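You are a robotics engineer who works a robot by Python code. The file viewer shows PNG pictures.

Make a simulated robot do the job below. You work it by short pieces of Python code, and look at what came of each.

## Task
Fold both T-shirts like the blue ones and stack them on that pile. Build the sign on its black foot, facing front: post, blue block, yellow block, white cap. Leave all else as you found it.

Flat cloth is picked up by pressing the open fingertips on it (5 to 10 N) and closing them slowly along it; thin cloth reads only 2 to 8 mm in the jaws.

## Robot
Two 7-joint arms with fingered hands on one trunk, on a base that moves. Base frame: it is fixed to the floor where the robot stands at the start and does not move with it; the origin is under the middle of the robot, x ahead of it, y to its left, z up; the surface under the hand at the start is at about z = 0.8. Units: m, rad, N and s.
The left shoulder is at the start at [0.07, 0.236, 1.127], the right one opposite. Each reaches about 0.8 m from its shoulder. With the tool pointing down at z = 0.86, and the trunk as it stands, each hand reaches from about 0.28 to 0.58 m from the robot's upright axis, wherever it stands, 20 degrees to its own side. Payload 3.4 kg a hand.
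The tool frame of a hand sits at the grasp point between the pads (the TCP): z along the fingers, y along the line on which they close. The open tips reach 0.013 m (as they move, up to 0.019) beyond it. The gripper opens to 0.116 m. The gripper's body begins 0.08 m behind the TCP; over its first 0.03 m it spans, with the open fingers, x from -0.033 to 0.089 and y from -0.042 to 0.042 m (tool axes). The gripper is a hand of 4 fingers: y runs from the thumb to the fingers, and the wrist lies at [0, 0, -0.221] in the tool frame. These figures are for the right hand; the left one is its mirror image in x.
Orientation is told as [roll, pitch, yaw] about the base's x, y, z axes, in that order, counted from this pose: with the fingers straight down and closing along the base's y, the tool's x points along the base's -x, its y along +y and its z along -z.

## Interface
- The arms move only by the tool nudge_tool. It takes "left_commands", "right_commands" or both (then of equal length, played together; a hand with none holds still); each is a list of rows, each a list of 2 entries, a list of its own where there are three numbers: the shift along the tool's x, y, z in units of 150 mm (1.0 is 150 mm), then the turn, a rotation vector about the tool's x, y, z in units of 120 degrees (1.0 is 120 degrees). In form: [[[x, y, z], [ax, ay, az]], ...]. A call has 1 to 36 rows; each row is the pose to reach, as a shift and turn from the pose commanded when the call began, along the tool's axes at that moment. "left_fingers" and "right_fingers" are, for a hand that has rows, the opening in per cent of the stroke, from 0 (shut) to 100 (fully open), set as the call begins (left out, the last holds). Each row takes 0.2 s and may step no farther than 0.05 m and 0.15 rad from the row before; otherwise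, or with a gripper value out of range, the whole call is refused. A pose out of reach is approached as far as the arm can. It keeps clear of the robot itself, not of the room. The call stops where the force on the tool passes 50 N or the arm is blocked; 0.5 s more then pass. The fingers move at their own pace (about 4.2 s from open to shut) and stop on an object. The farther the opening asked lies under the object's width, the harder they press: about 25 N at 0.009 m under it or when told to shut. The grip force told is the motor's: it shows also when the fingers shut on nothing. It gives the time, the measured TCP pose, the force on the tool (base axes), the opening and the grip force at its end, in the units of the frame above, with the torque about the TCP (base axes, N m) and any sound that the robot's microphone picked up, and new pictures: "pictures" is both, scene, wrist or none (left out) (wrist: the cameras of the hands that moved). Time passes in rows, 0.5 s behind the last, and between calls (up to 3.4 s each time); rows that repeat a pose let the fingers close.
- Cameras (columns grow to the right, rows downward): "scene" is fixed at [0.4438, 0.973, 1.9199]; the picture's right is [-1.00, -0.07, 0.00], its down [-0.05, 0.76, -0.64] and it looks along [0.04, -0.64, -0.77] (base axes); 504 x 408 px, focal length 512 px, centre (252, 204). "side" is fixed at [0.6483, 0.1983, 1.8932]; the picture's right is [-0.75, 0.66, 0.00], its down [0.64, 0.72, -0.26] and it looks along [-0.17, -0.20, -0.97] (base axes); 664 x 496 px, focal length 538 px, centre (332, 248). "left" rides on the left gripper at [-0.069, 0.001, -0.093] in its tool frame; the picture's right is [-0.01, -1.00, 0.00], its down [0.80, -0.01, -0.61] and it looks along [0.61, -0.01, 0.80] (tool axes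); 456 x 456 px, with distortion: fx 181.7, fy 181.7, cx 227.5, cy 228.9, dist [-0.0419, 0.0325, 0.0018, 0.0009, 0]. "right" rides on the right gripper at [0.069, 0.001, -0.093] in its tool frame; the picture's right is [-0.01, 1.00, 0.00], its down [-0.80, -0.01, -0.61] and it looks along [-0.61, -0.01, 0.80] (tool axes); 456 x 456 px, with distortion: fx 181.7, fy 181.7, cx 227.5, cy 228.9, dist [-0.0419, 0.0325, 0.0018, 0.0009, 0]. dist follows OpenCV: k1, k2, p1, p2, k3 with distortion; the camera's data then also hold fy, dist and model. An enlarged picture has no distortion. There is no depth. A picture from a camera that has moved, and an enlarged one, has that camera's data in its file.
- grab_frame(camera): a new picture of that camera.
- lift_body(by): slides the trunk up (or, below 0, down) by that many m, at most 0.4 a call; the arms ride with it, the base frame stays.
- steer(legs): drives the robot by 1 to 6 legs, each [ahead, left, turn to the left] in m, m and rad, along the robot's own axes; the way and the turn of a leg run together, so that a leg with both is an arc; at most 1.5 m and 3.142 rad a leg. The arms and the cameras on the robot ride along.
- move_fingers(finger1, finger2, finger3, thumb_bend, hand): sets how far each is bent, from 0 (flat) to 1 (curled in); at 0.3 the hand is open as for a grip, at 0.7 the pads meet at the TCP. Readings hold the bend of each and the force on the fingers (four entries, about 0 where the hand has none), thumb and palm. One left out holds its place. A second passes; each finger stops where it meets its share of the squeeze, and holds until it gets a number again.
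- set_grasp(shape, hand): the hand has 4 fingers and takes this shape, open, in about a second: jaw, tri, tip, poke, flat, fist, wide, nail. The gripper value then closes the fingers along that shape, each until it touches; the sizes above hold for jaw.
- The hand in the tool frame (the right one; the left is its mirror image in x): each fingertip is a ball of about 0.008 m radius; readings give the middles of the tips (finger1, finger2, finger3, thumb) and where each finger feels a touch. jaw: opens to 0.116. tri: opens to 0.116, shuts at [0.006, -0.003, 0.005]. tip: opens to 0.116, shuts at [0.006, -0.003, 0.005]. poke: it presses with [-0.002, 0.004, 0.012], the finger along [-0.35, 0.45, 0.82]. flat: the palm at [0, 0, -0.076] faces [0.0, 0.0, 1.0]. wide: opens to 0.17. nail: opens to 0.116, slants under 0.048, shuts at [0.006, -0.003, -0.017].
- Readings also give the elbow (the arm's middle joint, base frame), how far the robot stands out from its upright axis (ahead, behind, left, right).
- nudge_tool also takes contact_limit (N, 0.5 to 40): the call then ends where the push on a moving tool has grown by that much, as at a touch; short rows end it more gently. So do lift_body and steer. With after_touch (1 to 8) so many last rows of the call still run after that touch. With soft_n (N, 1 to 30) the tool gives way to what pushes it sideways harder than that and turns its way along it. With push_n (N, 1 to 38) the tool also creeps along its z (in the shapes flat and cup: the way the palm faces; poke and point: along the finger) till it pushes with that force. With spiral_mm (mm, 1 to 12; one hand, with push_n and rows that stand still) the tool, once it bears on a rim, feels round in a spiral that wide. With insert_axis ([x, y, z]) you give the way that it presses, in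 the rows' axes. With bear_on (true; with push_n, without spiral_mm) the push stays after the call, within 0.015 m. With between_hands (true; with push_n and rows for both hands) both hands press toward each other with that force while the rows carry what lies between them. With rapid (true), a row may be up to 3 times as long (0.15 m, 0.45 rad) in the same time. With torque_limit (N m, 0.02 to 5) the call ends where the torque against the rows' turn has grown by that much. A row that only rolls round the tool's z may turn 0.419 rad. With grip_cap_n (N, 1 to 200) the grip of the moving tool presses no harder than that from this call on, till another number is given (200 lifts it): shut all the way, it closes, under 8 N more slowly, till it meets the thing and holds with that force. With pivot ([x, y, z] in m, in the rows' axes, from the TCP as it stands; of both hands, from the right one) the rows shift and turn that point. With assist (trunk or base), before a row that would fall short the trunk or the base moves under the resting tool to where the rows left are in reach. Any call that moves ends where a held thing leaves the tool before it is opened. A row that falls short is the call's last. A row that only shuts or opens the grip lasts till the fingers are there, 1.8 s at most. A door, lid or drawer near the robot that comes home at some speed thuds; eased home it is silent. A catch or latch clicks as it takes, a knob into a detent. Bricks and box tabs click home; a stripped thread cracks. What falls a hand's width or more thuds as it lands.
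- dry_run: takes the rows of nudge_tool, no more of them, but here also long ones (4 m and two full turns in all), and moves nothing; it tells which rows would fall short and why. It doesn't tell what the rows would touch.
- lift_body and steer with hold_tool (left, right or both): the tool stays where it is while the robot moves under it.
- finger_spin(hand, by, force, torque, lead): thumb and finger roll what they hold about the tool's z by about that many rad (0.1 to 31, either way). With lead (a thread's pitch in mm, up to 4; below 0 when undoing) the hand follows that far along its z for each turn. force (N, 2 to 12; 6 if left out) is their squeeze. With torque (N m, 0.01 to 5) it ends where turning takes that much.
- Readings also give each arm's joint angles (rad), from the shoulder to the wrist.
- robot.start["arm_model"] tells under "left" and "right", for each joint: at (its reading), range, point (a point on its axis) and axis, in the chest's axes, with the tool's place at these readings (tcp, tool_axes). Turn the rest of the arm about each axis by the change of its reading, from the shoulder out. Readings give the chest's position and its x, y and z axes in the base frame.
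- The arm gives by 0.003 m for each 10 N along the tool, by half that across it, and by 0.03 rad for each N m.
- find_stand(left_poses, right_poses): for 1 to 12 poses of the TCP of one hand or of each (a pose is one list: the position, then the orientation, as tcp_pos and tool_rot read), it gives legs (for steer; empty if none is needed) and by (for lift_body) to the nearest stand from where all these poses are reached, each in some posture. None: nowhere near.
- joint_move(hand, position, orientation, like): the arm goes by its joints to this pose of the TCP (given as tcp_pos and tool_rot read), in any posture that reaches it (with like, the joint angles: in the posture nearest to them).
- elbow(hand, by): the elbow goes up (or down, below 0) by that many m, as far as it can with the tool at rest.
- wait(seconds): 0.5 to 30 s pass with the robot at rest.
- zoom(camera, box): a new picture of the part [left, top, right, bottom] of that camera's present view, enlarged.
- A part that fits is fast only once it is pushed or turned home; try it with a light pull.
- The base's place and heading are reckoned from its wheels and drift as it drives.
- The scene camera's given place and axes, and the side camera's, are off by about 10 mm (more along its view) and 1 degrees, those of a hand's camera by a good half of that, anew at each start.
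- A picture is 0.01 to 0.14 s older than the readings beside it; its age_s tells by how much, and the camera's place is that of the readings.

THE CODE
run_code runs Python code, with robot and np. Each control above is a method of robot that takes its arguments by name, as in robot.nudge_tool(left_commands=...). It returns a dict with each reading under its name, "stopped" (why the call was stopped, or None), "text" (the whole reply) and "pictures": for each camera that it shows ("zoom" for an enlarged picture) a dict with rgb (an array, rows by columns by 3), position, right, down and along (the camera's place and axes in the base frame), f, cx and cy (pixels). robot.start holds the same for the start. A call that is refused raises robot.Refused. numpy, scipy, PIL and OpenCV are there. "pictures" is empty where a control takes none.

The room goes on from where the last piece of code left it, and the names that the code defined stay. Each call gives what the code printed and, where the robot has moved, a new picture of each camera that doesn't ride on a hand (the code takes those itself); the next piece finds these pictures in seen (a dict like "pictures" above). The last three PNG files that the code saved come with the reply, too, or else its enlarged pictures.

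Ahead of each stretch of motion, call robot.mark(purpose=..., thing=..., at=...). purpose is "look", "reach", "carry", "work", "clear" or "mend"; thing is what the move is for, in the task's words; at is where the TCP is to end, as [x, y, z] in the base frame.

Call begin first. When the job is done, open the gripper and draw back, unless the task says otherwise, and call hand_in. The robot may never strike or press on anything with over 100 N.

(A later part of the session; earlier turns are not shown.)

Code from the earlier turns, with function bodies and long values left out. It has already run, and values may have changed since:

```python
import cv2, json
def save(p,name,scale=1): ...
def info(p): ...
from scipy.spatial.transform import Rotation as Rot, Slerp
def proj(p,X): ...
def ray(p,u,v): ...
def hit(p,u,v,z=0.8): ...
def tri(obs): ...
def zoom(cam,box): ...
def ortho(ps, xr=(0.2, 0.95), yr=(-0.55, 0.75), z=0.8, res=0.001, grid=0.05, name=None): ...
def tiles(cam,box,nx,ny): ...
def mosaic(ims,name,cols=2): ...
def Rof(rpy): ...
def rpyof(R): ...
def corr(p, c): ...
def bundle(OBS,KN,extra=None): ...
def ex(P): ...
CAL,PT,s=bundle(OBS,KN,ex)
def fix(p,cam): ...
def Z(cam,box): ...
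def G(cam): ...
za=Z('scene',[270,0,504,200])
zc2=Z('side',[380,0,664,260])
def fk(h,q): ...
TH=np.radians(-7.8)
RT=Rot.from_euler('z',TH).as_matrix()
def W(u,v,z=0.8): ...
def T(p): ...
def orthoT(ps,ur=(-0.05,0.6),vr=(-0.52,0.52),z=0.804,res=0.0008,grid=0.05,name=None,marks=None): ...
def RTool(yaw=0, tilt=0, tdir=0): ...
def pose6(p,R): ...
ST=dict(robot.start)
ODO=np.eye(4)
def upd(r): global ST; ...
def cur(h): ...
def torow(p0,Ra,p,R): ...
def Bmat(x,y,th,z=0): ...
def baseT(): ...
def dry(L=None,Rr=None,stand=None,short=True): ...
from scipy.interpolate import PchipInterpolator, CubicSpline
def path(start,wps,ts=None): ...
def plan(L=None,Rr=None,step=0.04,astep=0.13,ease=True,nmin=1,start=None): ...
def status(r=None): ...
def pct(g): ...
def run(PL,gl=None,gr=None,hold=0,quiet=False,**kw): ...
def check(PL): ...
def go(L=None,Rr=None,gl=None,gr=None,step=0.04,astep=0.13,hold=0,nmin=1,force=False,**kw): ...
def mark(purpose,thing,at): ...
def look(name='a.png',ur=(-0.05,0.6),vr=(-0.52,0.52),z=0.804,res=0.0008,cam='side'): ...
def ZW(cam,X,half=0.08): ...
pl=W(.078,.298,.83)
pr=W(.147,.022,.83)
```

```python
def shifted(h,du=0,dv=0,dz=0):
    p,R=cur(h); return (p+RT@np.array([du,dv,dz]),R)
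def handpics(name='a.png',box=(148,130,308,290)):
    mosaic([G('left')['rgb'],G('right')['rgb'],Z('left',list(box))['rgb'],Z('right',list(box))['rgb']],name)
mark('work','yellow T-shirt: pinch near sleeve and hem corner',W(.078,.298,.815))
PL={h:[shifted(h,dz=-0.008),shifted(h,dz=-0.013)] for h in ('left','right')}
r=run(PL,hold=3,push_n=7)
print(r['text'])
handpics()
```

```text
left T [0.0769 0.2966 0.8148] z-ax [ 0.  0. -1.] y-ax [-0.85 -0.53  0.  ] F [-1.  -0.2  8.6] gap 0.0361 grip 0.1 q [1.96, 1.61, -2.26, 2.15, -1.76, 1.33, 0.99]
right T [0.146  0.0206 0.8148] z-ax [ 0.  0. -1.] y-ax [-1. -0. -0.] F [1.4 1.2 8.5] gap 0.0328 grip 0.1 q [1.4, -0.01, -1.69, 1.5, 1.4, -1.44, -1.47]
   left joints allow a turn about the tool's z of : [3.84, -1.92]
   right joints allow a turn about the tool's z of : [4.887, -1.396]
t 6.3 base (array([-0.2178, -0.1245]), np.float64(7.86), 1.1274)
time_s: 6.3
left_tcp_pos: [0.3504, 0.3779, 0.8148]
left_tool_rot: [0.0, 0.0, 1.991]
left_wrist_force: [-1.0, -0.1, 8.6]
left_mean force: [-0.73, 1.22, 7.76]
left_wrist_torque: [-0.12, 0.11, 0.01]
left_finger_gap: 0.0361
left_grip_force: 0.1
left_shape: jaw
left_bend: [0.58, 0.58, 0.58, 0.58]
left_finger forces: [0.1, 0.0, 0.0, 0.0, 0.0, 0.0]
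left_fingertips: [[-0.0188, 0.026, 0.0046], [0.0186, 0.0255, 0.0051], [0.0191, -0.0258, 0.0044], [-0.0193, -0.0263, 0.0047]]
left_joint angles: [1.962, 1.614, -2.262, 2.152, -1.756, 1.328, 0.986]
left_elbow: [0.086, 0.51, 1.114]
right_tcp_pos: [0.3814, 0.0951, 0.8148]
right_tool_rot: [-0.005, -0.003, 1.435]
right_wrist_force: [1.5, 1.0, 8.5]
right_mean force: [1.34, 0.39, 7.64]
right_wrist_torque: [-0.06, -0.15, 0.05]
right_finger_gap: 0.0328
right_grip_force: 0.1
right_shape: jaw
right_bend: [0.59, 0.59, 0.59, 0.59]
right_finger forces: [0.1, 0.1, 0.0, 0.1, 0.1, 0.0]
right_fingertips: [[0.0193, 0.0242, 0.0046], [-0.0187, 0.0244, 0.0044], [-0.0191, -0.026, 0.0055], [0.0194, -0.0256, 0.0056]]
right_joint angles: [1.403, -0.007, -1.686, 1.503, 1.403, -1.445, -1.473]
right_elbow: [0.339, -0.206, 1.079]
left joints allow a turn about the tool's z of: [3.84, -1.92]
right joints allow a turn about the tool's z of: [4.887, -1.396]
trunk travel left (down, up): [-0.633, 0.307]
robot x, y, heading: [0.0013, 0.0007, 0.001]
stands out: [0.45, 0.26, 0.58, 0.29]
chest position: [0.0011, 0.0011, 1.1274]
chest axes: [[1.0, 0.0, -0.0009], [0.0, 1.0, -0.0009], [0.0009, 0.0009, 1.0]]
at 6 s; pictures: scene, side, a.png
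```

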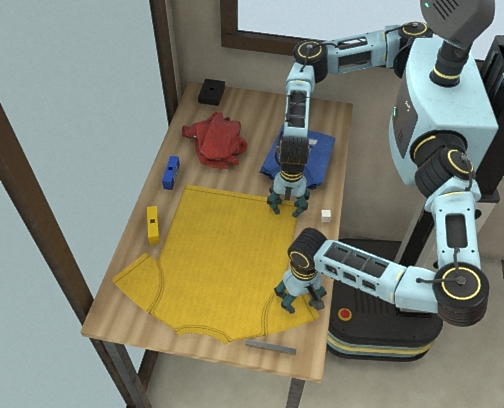

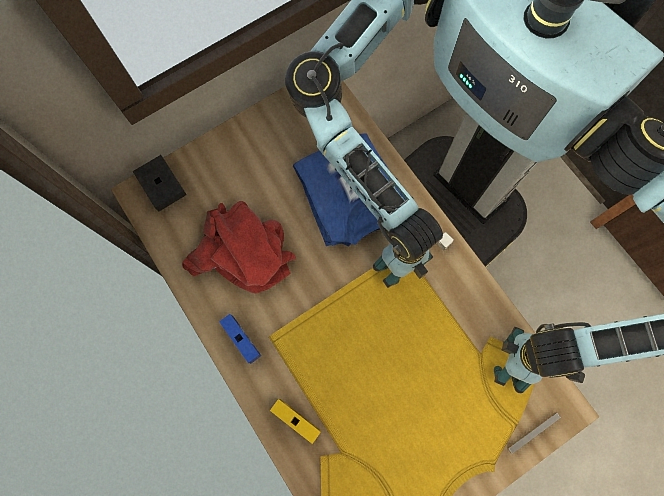

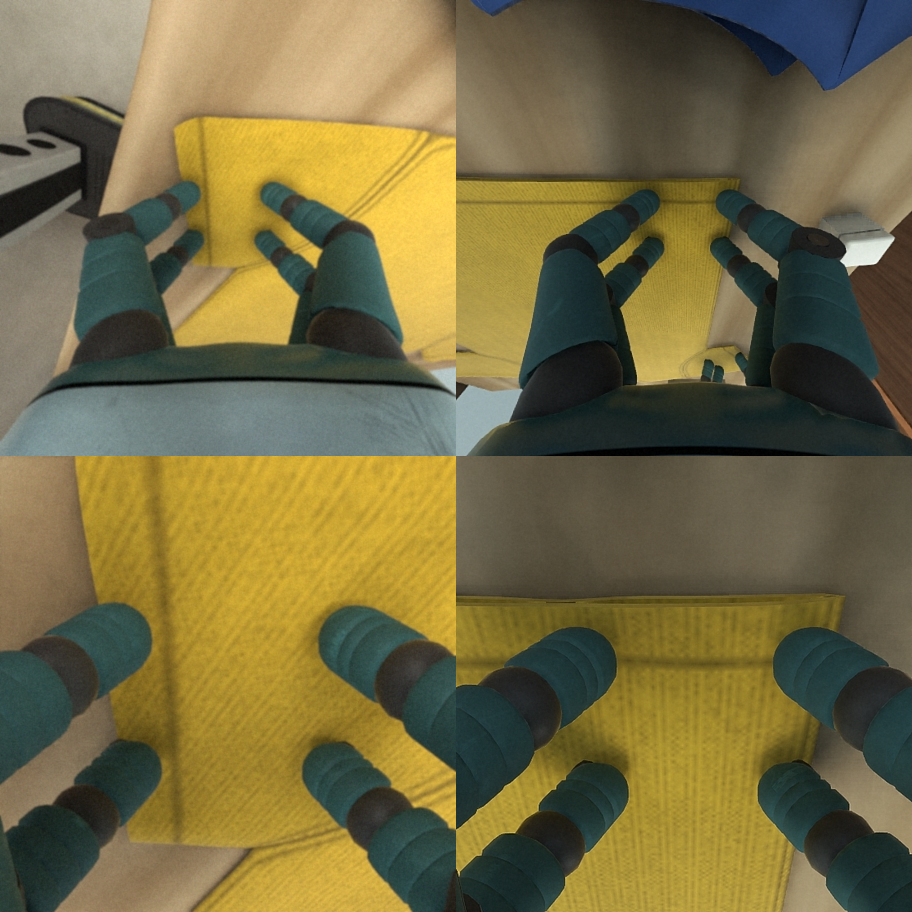

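```python
n_s=np.array([0.849,0.528])
PL={'left':[shifted('left',*(n_s*0.013*k/6)) for k in range(1,7)],'right':[shifted('right',0.012*k/6) for k in range(1,7)]}
r=run(PL,gl=0,gr=0,hold=3,push_n=7)
print(ST['left_finger forces'],ST['right_finger forces'],ST['left_fingertips'],ST['right_fingertips'])
handpics()
```

```text
left T [0.0884 0.3033 0.8146] z-ax [ 0.  0. -1.] y-ax [-0.85 -0.53 -0.  ] F [-1.7 -0.4  5.2] gap 0.0 grip 24.5 q [1.96, 1.57, -2.26, 2.1, -1.73, 1.31, 0.97]
right T [0.1576 0.0212 0.8158] z-ax [-0.  0. -1.] y-ax [-1. -0.  0.] F [-0.1 -0.3  5.4] gap 0.0 grip 25.1 q [1.4, -0.01, -1.68, 1.46, 1.41, -1.44, -1.52]
   left joints allow a turn about the tool's z of : [3.84, -1.92]
   right joints allow a turn about the tool's z of : [4.887, -1.396]
t 8.8 base (array([-0.2178, -0.1245]), np.float64(7.86), 1.1274)
[0.0, 0.1, 0.0, 0.1, 0.0, 0.1] [0.1, 0.0, 0.0, 0.1, 0.0, 0.0] [[-0.0192, 0.0163, 0.0038], [0.0194, 0.0148, 0.0042], [0.0184, -0.001, 0.0047], [-0.0194, -0.0007, 0.0041]] [[0.0189, 0.0084, 0.0045], [-0.0193, 0.0083, 0.0061], [-0.0185, -0.008, 0.0051], [0.0189, -0.0067, 0.0051]]
at 9 s; pictures: scene, side, a.png
```

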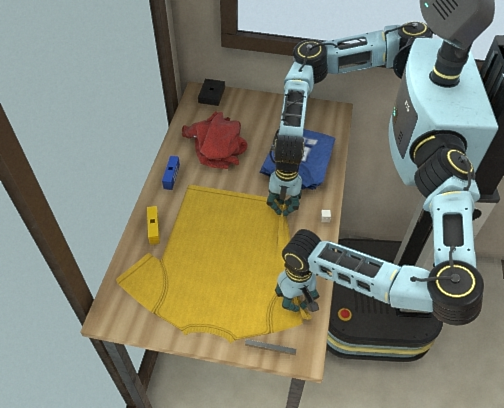

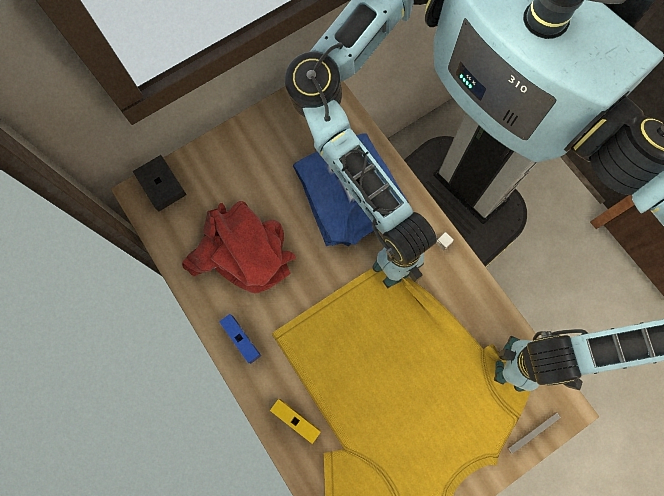

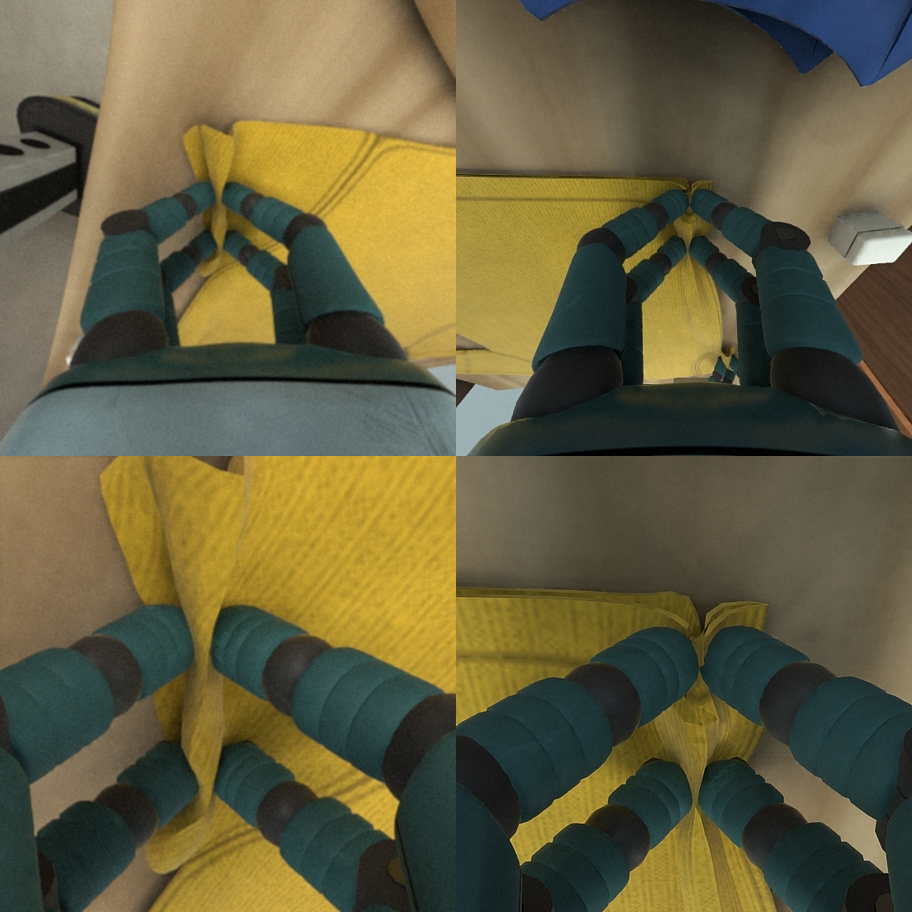

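```python
mark('work','yellow T-shirt: fold the near side in',W(.275,.305,.835))
L=[(W(.105,.303,.855),RTool(115)),(W(.16,.305,.895),RTool(98,3,180)),(W(.225,.305,.885),RTool(78,7,180))]
Rr=[(W(.162,.02,.83),RTool(90)),(W(.185,.018,.848),RTool(90,6,180)),(W(.215,.017,.845),RTool(90,12,180))]
r=go(L,Rr,step=0.02,astep=0.1)
handpics()
mosaic([Z('scene',[215,170,335,350])['rgb'],Z('side',[350,230,560,440])['rgb']],'b.png')
```

```text
left T [0.2246 0.3063 0.8828] z-ax [-0.12 -0.   -0.99] y-ax [-0.97  0.21  0.12] F [-1.  -0.9 -0.5] gap 0.0 grip 25.0 q [1.86, 1.0, -2.05, 1.45, -1.35, 1.48, 0.05]
right T [0.2157 0.0168 0.8426] z-ax [-0.2  -0.   -0.98] y-ax [-0.98 -0.    0.2 ] F [-0.5  0.5  0.1] gap 0.0 grip 24.5 q [1.4, -0.08, -1.55, 1.05, 1.6, -1.58, -1.88]
   left joints allow a turn about the tool's z of : [2.967, -2.967]
   right joints allow a turn about the tool's z of : [4.887, -1.047]
t 12.1 base (array([-0.2178, -0.1245]), np.float64(7.86), 1.1274)
at 12 s; pictures: scene, side, a.png, b.png
```

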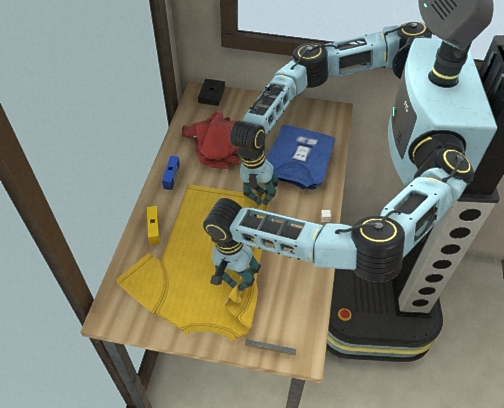

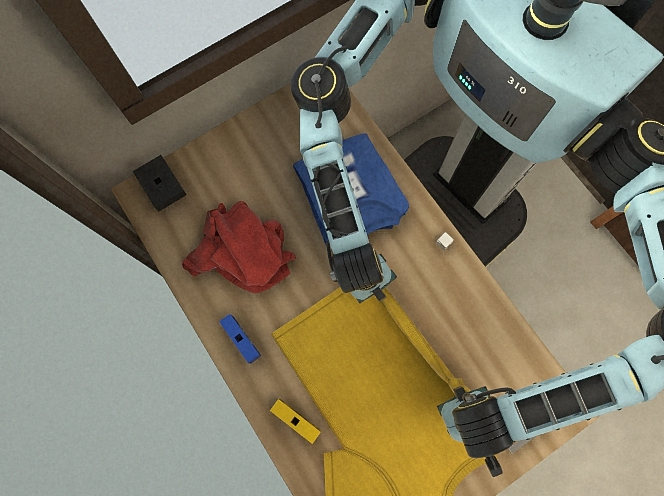

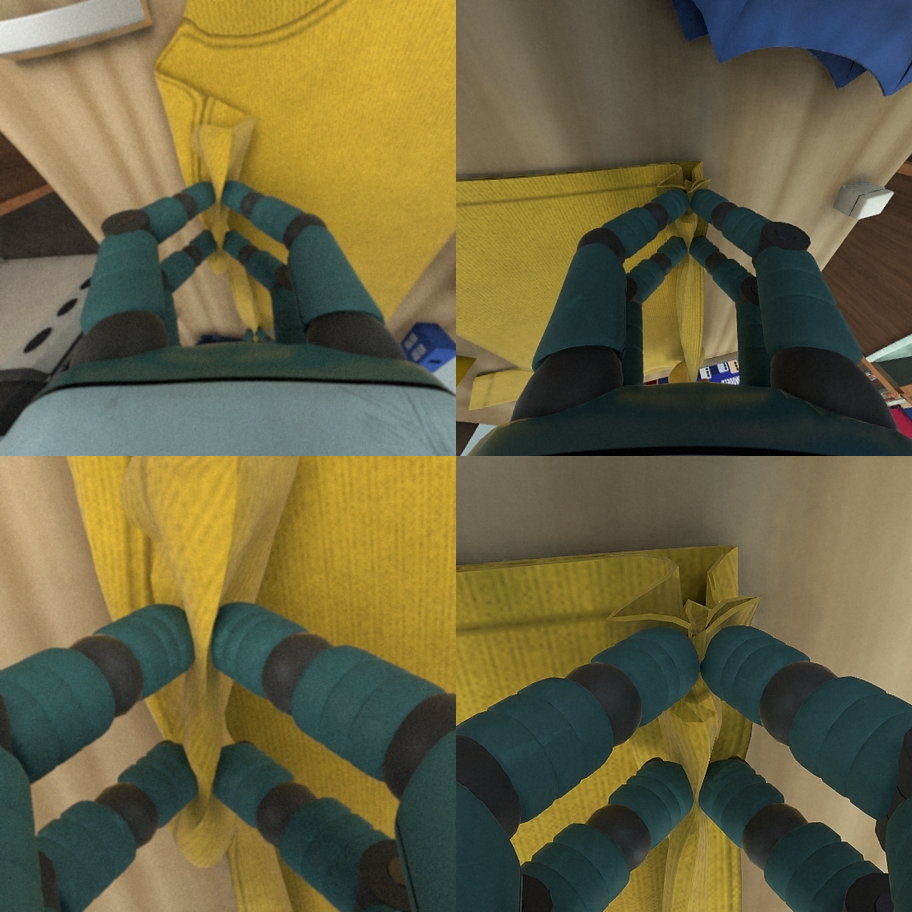

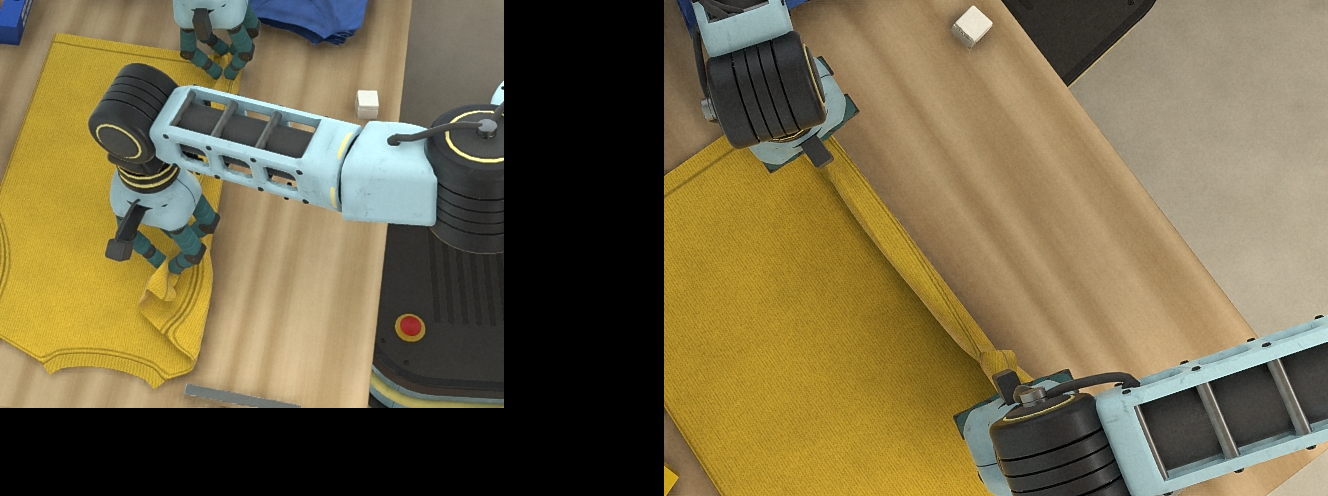

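```python
ps=look('a.png',ur=(0.0,0.58),vr=(-0.35,0.5),res=0.0007,z=0.81)
ps2=look('b.png',ur=(0.0,0.58),vr=(-0.35,0.5),res=0.0007,z=0.81,cam='scene')
mosaic([Z('right',[190,230,270,400])['rgb'],Z('left',[190,230,300,380])['rgb'],Z('left',[130,30,290,190])['rgb']],'c.png',3)
```

```text
at 12 s; pictures: a.png, b.png, c.png
```

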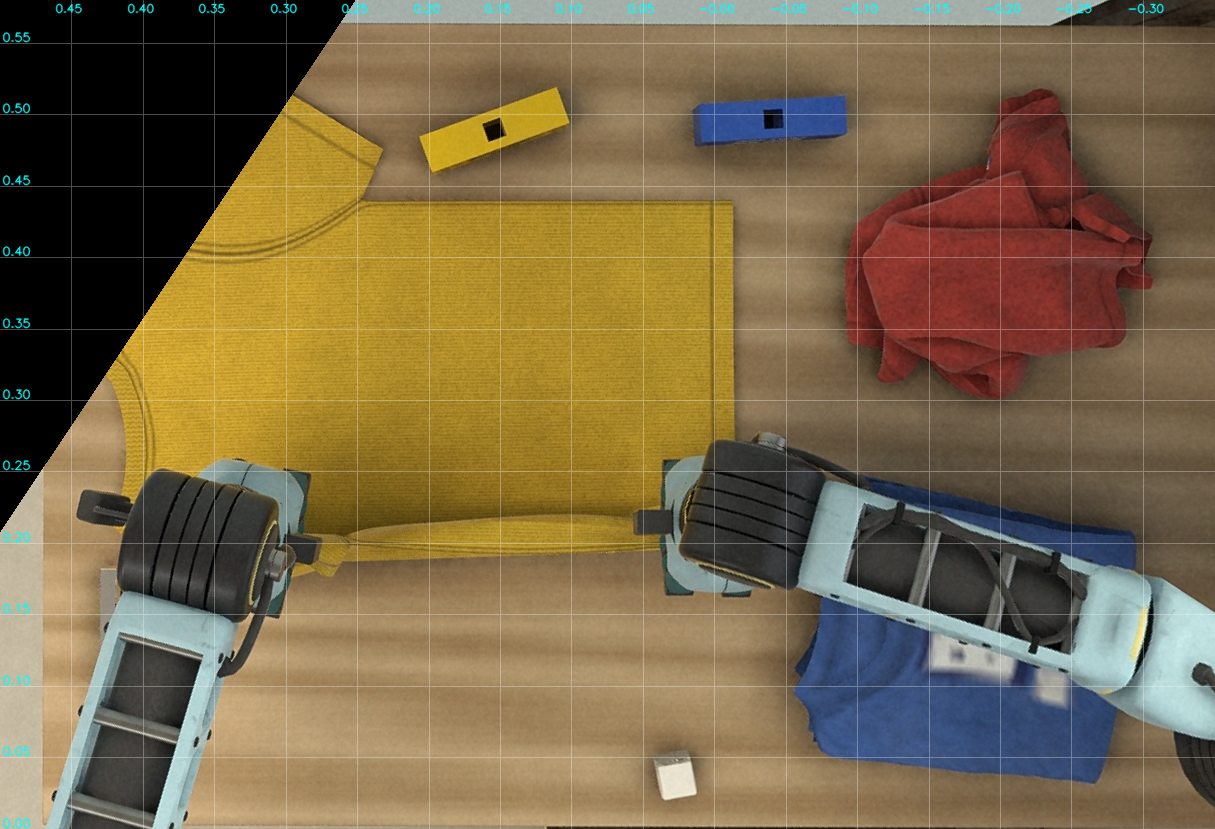

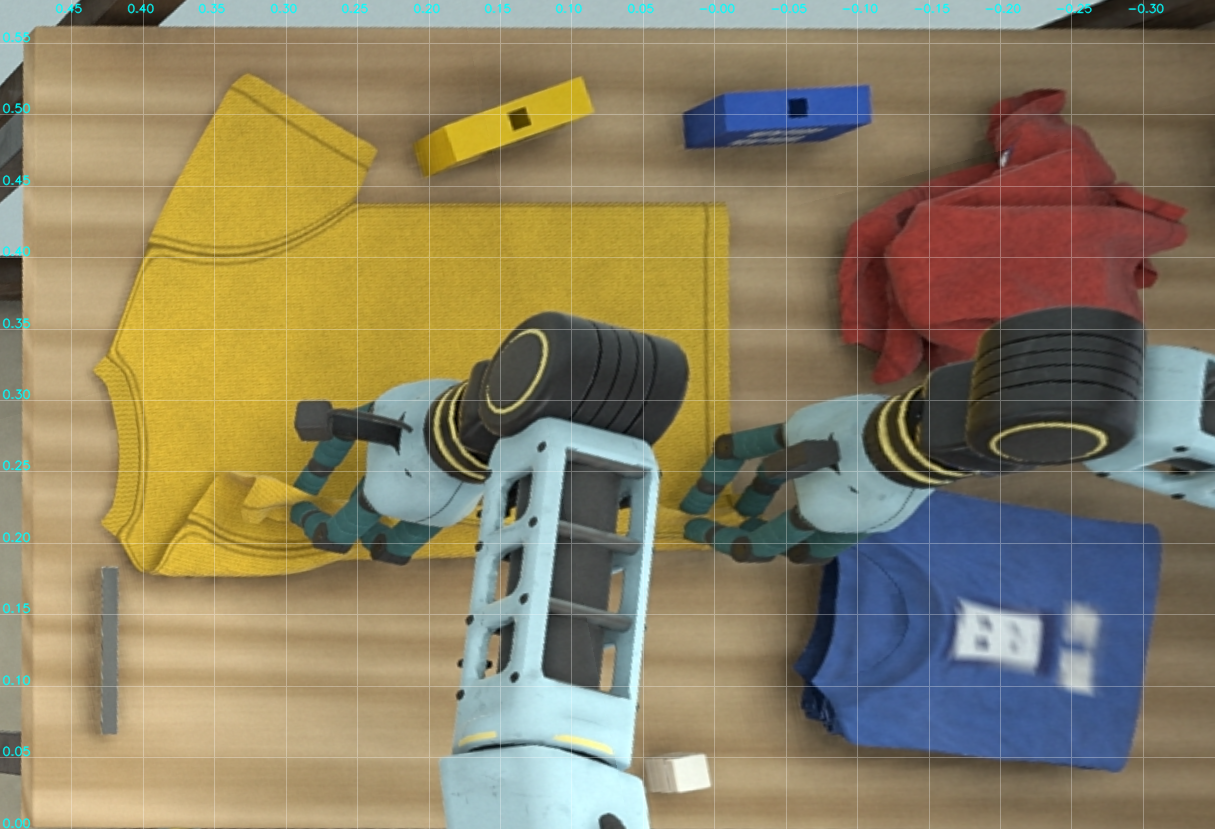

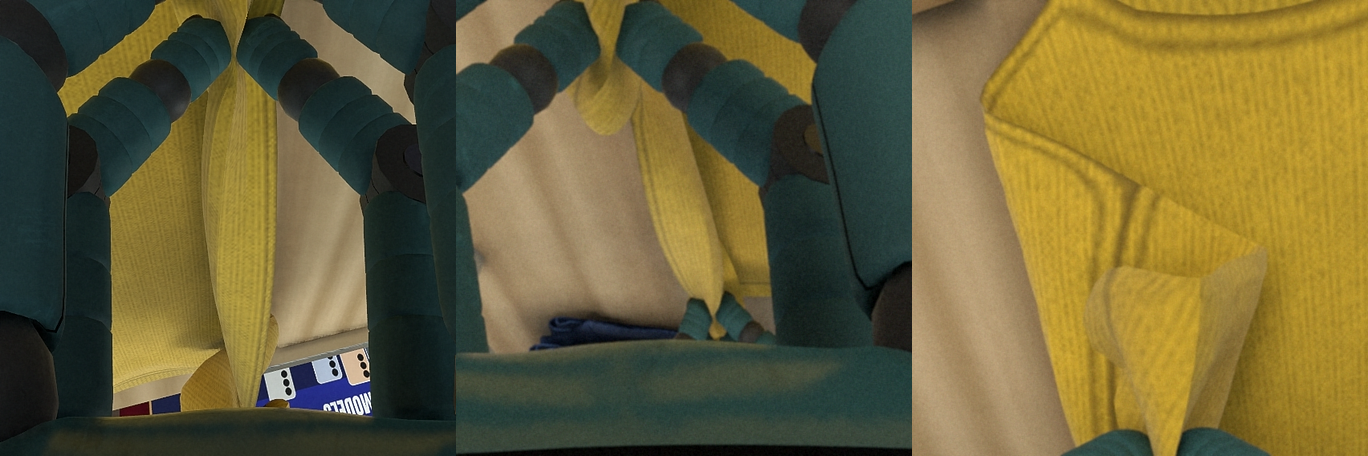

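```python
L=[(W(.262,.305,.858),RTool(66,9,180)),(W(.286,.305,.828),RTool(60,9,180))]
Rr=[(W(.224,.016,.835),RTool(90,15,180)),(W(.230,.016,.825),RTool(90,16,180))]
r=go(L,Rr,step=0.016,astep=0.1,quiet=True)
mark('clear','yellow T-shirt',W(.33,.29,.88))
L=[(W(.300,.297,.829),RTool(60,5,180)),(W(.325,.285,.833),RTool(60,0,180)),(W(.33,.285,.89),RTool(60,0,180))]
Rr=[(W(.247,.016,.825),RTool(90,10,180)),(W(.278,.016,.827),RTool(90,3,180)),(W(.29,.016,.88),RTool(90,0,180))]
PL=plan(L[:1],Rr[:1],step=0.0035,ease=False); P2=plan(L[1:],Rr[1:],step=0.014,start={'left':L[0],'right':Rr[0]})
PL={h:PL[h]+P2[h] for h in PL}; print(check(PL))
r=run(PL,gl=0.036,gr=0.036)
handpics()
ps=look('b.png',ur=(0.0,0.58),vr=(-0.35,0.5),res=0.0007,z=0.81)
```

```text
every row is in reach
left T [0.331  0.2851 0.8897] z-ax [-0. -0. -1.] y-ax [-0.86  0.5   0.  ] F [-0.4 -0.5  0.1] gap 0.0363 grip 0.0 q [1.73, 0.67, -1.94, 0.99, -1.32, 1.42, -0.39]
right T [0.29   0.016  0.8794] z-ax [-0.01  0.   -1.  ] y-ax [-1.    0.    0.01] F [-0.2  0.1 -0.4] gap 0.0357 grip 0.0 q [1.52, -0.12, -1.57, 0.9, 1.54, -1.54, -1.98]
   left joints allow a turn about the tool's z of : [2.618, -3.491]
   right joints allow a turn about the tool's z of : [4.887, -0.873]
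t 17.6 base (array([-0.2178, -0.1245]), np.float64(7.86), 1.1263)
at 18 s; pictures: scene, side, a.png, b.png
```

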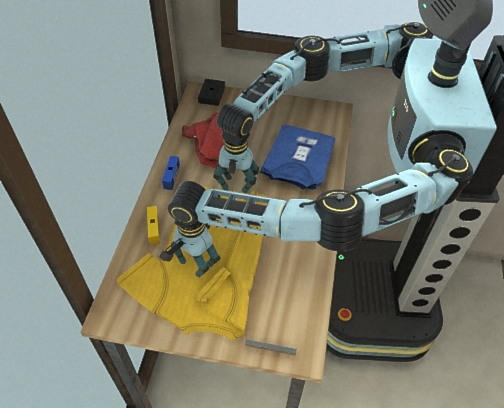

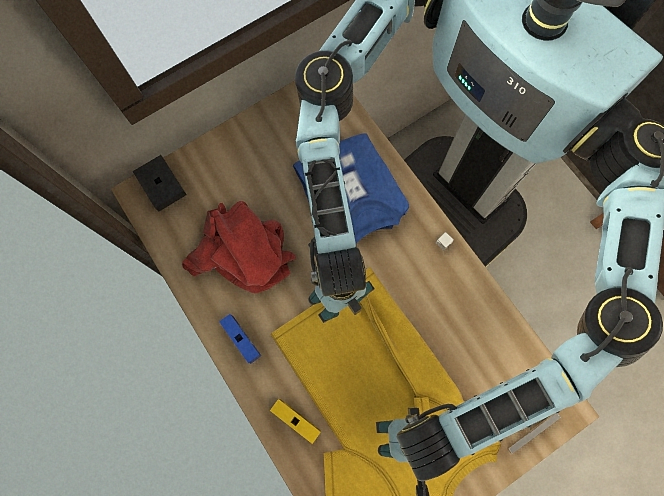

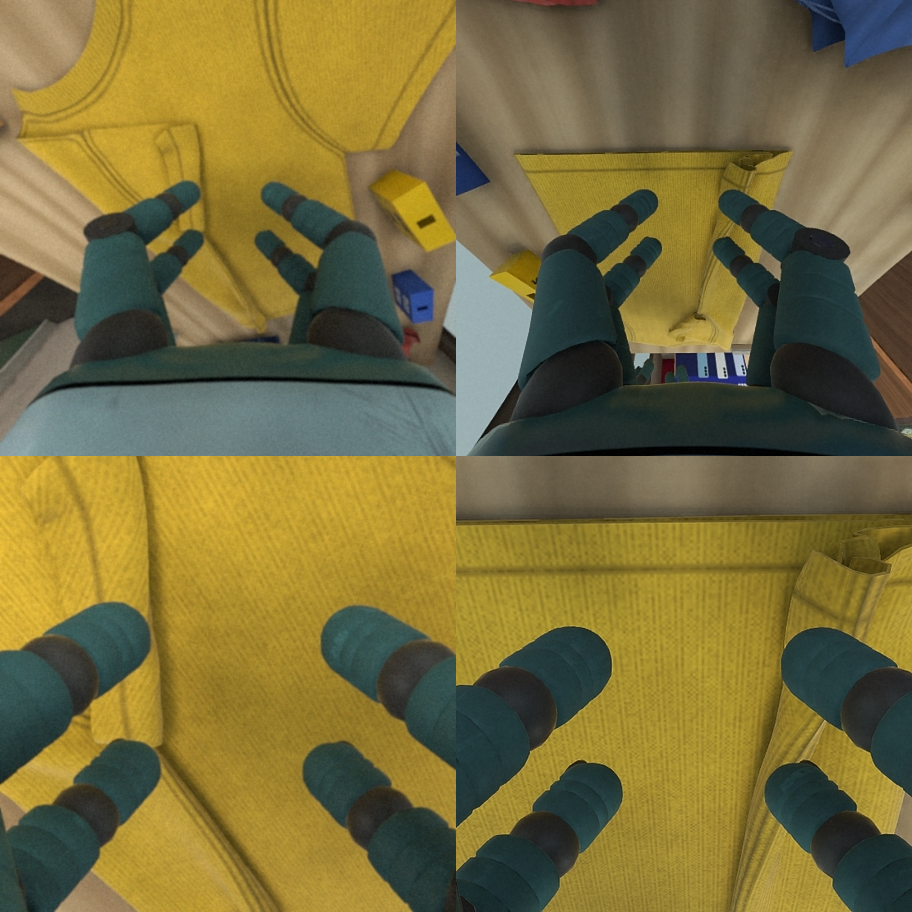

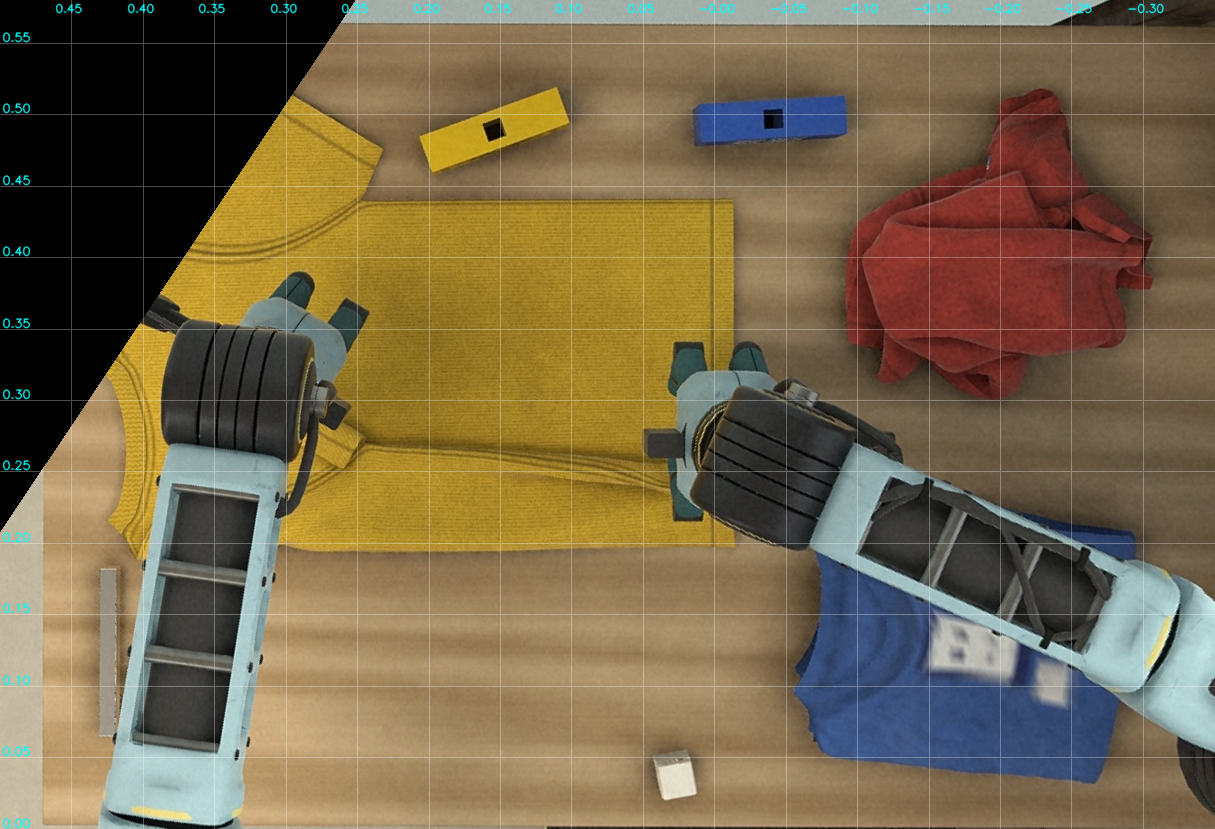

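```python
def brief(t):
    return ' | '.join(x.split(';')[0][:140]+(';'+x.split(';')[1] if ';' in x else '') for x in t.split('\n'))
for su,sv,hd,cz in [(-0.15,0.15,0,1.07),(-0.15,0.15,0,1.127),(-0.14,0.15,0,1.1),(-0.17,0.15,0,1.08)]:
    L=[(W(.475,.294,.87),RTool(60)),(W(.475,.294,.815),RTool(60)),(W(.38,.30,.9),RTool(90,8,0)),(W(.285,.30,.83),RTool(120,15,0))]
    Rr=[(W(.41,.02,.87),RTool(90)),(W(.41,.02,.815),RTool(90)),(W(.37,.02,.85),RTool(90,8,0)),(W(.335,.02,.83),RTool(90,25,0))]
    print('== far',su,sv,hd,cz,brief(dry(L,Rr,(su,sv,hd,cz))))
    for nm,ul,ur_,yl,yr in [('Lfar',.35,.215,0,0),('Lfar',.35,.215,0,180),('Lnear',.215,.35,180,180),('Lnear',.215,.35,0,0)]:
        L2=[(W(ul,.37,.88),RTool(yl)),(W(ul,.38,.815),RTool(yl)),(W(ul,.2,.98),RTool(yl)),(W(ul,.02,.83),RTool(yl))]
        R2=[(W(ur_,.2,.88),RTool(yr)),(W(ur_,.38,.815),RTool(yr)),(W(ur_,.2,.98),RTool(yr)),(W(ur_,.02,.83),RTool(yr))]
        print('    half',nm,yl,yr,brief(dry(L+L2,Rr+R2,(su,sv,hd,cz))))
```

```text
== far -0.15 0.15 0 1.07 every row is in reach
    half Lfar 0 0 right hand would fall short: row 6 (row 6: joint 2 at its end (1 is at the shoulder); short by 0.033 m and 0.0 rad
    half Lfar 0 180 left hand would fall short: row 8 (row 8: the arm would meet the other arm; short by 0.081 m and 0.0 rad | right hand would fall short: row 5, 6, 7, 8 (row 5: joint 7 at its end (1 is at the shoulder); short by 0.017 m and 0.122 rad
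    half Lnear 180 180 left hand would fall short: row 8 (row 8: the arm would meet the other arm; short by 0.048 m and 0.0 rad | right hand would fall short: row 5, 6, 7, 8 (row 5: joint 7 at its end (1 is at the shoulder); short by 0.058 m and 0.506 rad
    half Lnear 0 0 right hand would fall short: row 6, 7 (row 6: joint 2 at its end (1 is at the shoulder); short by 0.096 m and 0.0 rad
== far -0.15 0.15 0 1.127 every row is in reach
    half Lfar 0 0 right hand would fall short: row 6 (row 6: the arm would meet the robot's body; short by 0.041 m and 0.0 rad
    half Lfar 0 180 left hand would fall short: row 8 (row 8: the arm would meet the other arm; short by 0.078 m and 0.0 rad | right hand would fall short: row 5, 6, 7, 8 (row 5: joint 7 at its end (1 is at the shoulder); short by 0.016 m and 0.122 rad
    half Lnear 180 180 right hand would fall short: row 5, 6, 7, 8 (row 5: joint 7 at its end (1 is at the shoulder); short by 0.056 m and 0.506 rad
    half Lnear 0 0 right hand would fall short: row 6, 7 (row 6: joint 2 at its end (1 is at the shoulder); short by 0.1 m and 0.0 rad
== far -0.14 0.15 0 1.1 every row is in reach
    half Lfar 0 0 right hand would fall short: row 6 (row 6: joint 2 at its end (1 is at the shoulder); short by 0.034 m and 0.0 rad
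    half Lfar 0 180 left hand would fall short: row 8 (row 8: the arm would meet the other arm; short by 0.069 m and 0.0 rad | right hand would fall short: row 5, 6, 7, 8 (row 5: joint 7 at its end (1 is at the shoulder); short by 0.011 m and 0.087 rad
    half Lnear 180 180 right hand would fall short: row 5, 6, 7, 8 (row 5: joint 7 at its end (1 is at the shoulder); short by 0.053 m and 0.471 rad
    half Lnear 0 0 right hand would fall short: row 6, 7 (row 6: joint 2 at its end (1 is at the shoulder); short by 0.09 m and 0.0 rad
== far -0.17 0.15 0 1.08 left hand would fall short: row 2 (row 2: the arm is stretched; short by 0.009 m and 0.0 rad
    half Lfar 0 0 left hand would fall short: row 2, 8 (row 2: the arm is stretched; short by 0.009 m and 0.0 rad | right hand would fall short: row 6 (row 6: joint 2 at its end (1 is at the shoulder); short by 0.038 m and 0.0 rad
    half Lfar 0 180 left hand would fall short: row 2, 8 (row 2: the arm is stretched; short by 0.009 m and 0.0 rad | right hand would fall short: row 5, 6, 7, 8 (row 5: joint 7 at its end (1 is at the shoulder); short by 0.028 m and 0.192 rad
    half Lnear 180 180 left hand would fall short: row 2, 8 (row 2: the arm is stretched; short by 0.009 m and 0.0 rad | right hand would fall short: row 5, 6, 7, 8 (row 5: joint 7 at its end (1 is at the shoulder); short by 0.064 m and 0.559 rad
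    half Lnear 0 0 left hand would fall short: row 2 (row 2: the arm is stretched; short by 0.009 m and 0.0 rad | right hand would fall short: row 6, 7 (row 6: joint 2 at its end (1 is at the shoulder); short by 0.114 m and 0.0 rad
at 18 s; pictures: scene, side
```

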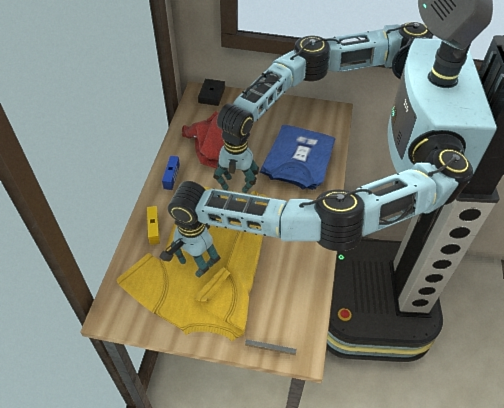

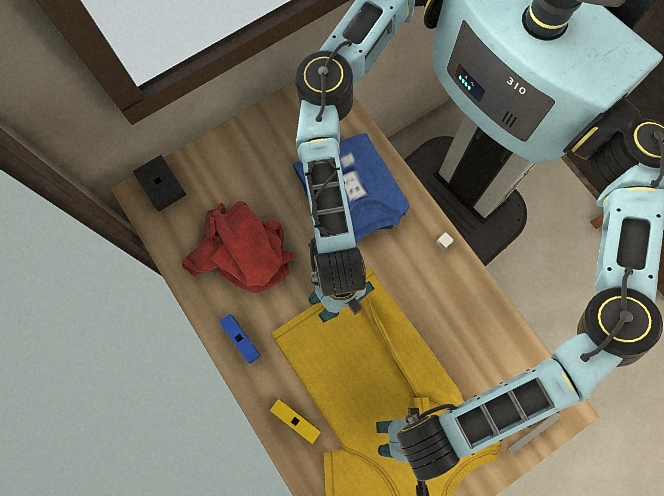

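```python
print('chest low',tri([(za,303,378),(zc2,425,311)]))
print('chest top back',tri([(za,490,259),(zc2,662,108)]))
for su,sv,hd,cz in [(-0.135,0.18,0,1.07),(-0.135,0.19,0,1.1),(-0.145,0.19,0,1.06),(-0.13,0.17,3,1.1),(-0.125,0.18,0,1.127)]:
    L=[(W(.485,.285,.86),RTool(60)),(W(.489,.2845,.812),RTool(60)),(W(.38,.30,.9),RTool(90,8,0)),(W(.262,.29,.83),RTool(120,12,0))]
    Rr=[(W(.42,.02,.87),RTool(90)),(W(.426,.02,.812),RTool(90)),(W(.37,.02,.85),RTool(90,8,0)),(W(.315,.02,.83),RTool(90,25,0))]
    L2=[(W(.35,.37,.88),RTool(0)),(W(.35,.385,.815),RTool(0)),(W(.35,.28,.95),RTool(0))]
    R2=[(W(.22,.2,.88),RTool(0)),(W(.22,.385,.815),RTool(0)),(W(.22,.28,.95),RTool(0))]
    print('==',su,sv,hd,cz,brief(dry(L+L2,Rr+R2,(su,sv,hd,cz))))
mosaic([Z('scene',[100,0,300,160])['rgb'],Z('side',[0,60,260,300])['rgb']],'a.png')
```

```text
chest low (array([0.1031913 , 0.13876254, 0.98010447]), [array([ 0.9, -0.5]), array([-0.7,  1.1])])
chest top back (array([-0.02830824,  0.1583323 ,  1.19716037]), [array([-0.7,  0.5]), array([ 0.8, -1. ])])
== -0.135 0.18 0 1.07 right hand would fall short: row 6 (row 6: joint 2 at its end (1 is at the shoulder); short by 0.005 m and 0.0 rad
== -0.135 0.19 0 1.1 every row is in reach
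== -0.145 0.19 0 1.06 every row is in reach
== -0.13 0.17 3 1.1 every row is in reach
== -0.125 0.18 0 1.127 right hand would fall short: row 6 (row 6: joint 2 at its end (1 is at the shoulder); short by 0.013 m and 0.0 rad
at 18 s; pictures: scene, side, a.png
```

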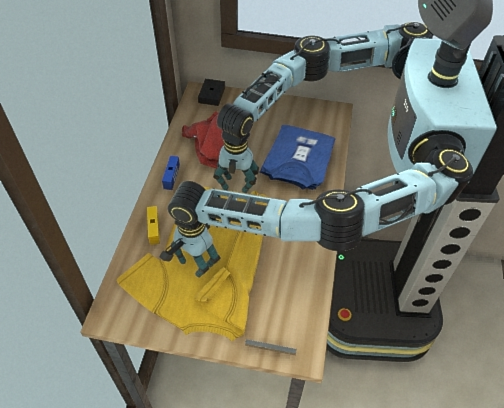

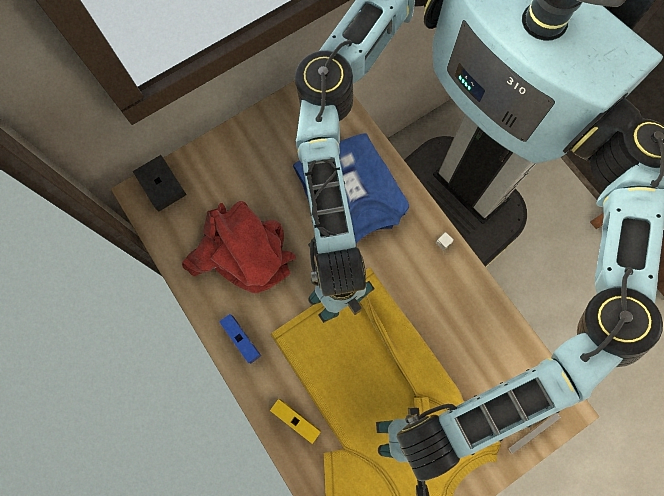

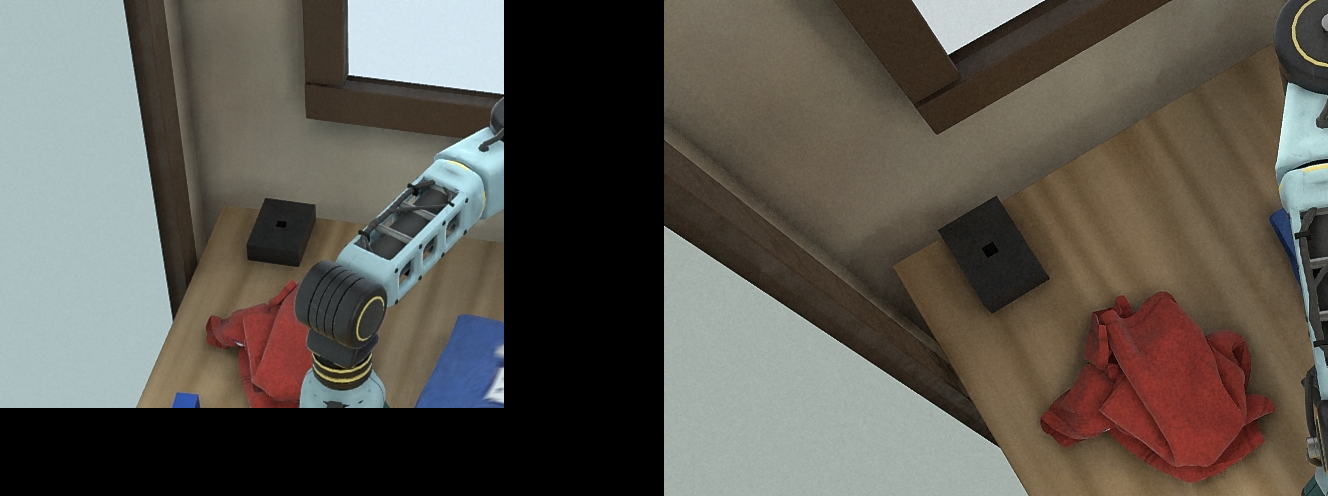

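```python
z1=Z('scene',[100,0,300,160]); z2=Z('side',[0,60,260,300])
print('right window corner',T(tri([(z1,306,118),(z2,274,133)])[0]))
def vline(p,a,b):
    o,d1=ray(p,*a); _,d2=ray(p,*b); n=np.cross(d1,d2); return n,n@o
n1,c1=vline(z1,(124,0),(173,317)); n2,c2=vline(z2,(0,170),(339,450))
print('far glass edge',T(np.r_[np.linalg.solve([n1[:2],n2[:2]],[c1-n1[2],c2-n2[2]]),1]))
def leg_to(u,v,hd):
    x,y,th=ST['robot x, y, heading']; M=ODO@Bmat(x,y,th); p=W(u,v,0)
    D=np.linalg.inv(M)@Bmat(p[0],p[1],TH+np.radians(hd)); a=np.arctan2(D[1,0],D[0,0])
    V=np.eye(2) if abs(a)<1e-4 else np.array([[np.sin(a),-(1-np.cos(a))],[1-np.cos(a),np.sin(a)]])/a
    d=np.linalg.solve(V,D[:2,3]); return [float(d[0]),float(d[1]),float(a)]
def drive(u,v,hd,**kw):
    lg=leg_to(u,v,hd); print('leg',np.round(lg,3)); r=upd(robot.steer(legs=[lg],**kw)); status(r); return r
# reference picture of the chest for drift checks
refc=Z('side',[430,0,600,130]); refb=list(ST['robot x, y, heading']); refchest=(list(ST['chest position']),np.array(ST['chest axes']))
mark('reach','yellow T-shirt: far sleeve and hem corner',W(.489,.2845,.815))
r=drive(-0.14,0.18,2,hold_tool='both')
handpics()
```

```text
right window corner [ 0.44248735 -0.47938265  0.9504095 ]
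far glass edge [ 0.52325045 -0.13866266  1.        ]
leg [ 0.104  0.297 -0.102]
left T [0.3326 0.277  0.8907] z-ax [-0.  0. -1.] y-ax [-0.86  0.51  0.  ] F [-0.6  0.4  0.3] gap 0.0363 grip 0.0 q [1.84, 0.49, -1.95, 1.68, -1.36, 1.31, 0.56]
right T [0.2898 0.0074 0.8801] z-ax [ 0.    0.01 -1.  ] y-ax [-1.    0.01  0.  ] F [ 0.3  0.3 -0.4] gap 0.0357 grip 0.0 q [1.5, 0.92, -1.58, 2.02, 1.51, -1.52, -2.01]
t 24.5 base (array([-0.1388,  0.178 ]), np.float64(1.38), 1.1295)
at 24 s; pictures: scene, side, a.png
```

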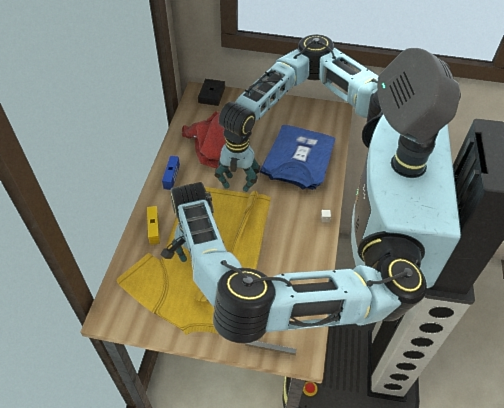

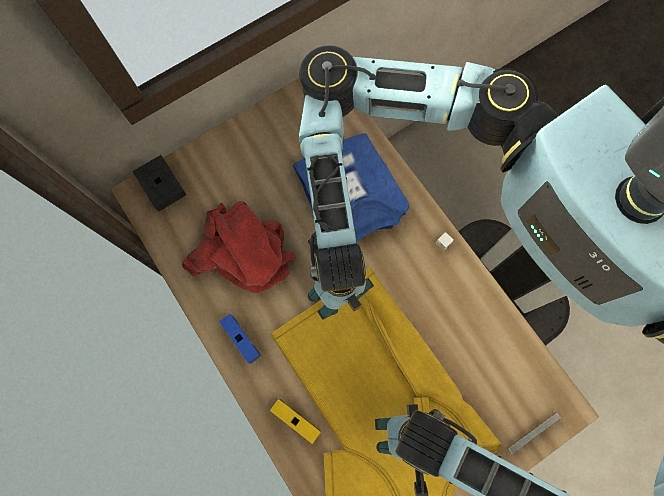

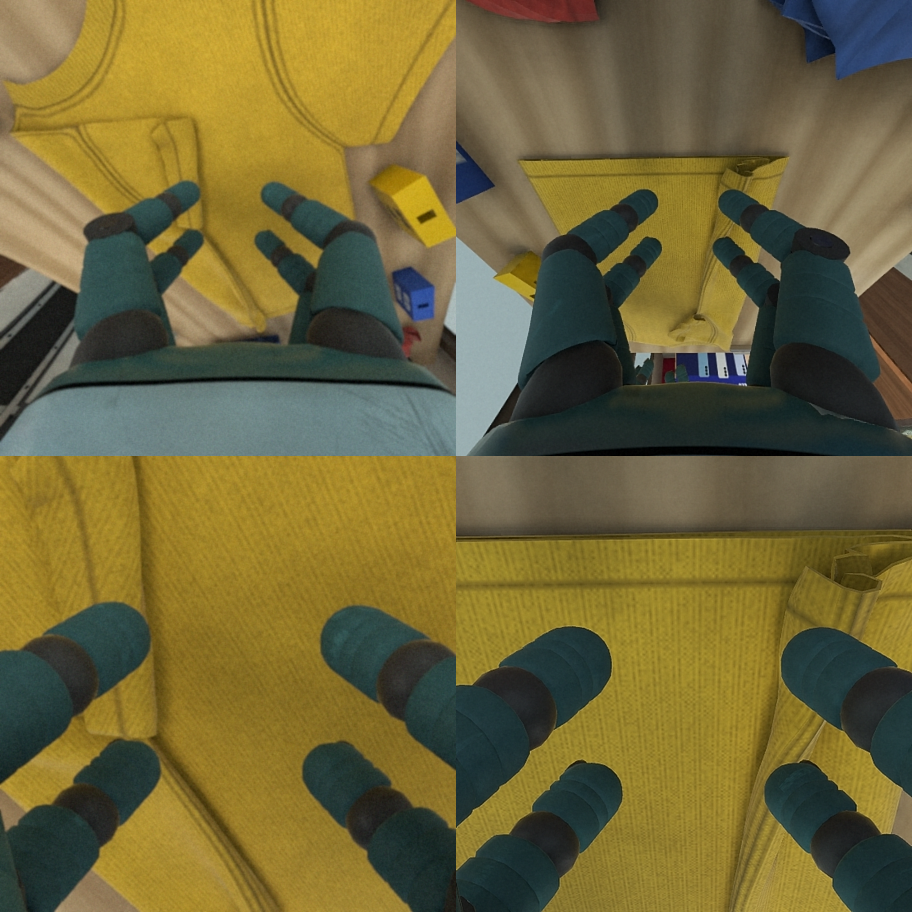

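```python
def fix(p,cam):
    q=corr(p,CAL[cam]); q['cam']=cam; q['raw']=p
    if cam in ('left','right'):
        q['position']=ODO[:3,:3]@q['position']+ODO[:3,3]
        for k in ('right','down','along'): q[k]=ODO[:3,:3]@q[k]
    return q
a=Z('left',[330,130,456,256]); b=Z('right',[20,110,140,230]); c=Z('right',[260,110,380,230])
d=ZW('side',W(.44,-.012),0.05); e=ZW('side',W(.2,-.012),0.05)
ia=a['rgb'].copy()
for n in ('y_fr','y_nr','y_fl','y_nl','y_hole'):
    u,v=proj(a,PT[n]); cv2.circle(ia,(int(u),int(v)),2,(255,0,0),-1)
mosaic([ia,b['rgb'],c['rgb']],'a.png',3); mosaic([d['rgb'],e['rgb']],'b.png')
```

```text
at 24 s; pictures: a.png, b.png
```

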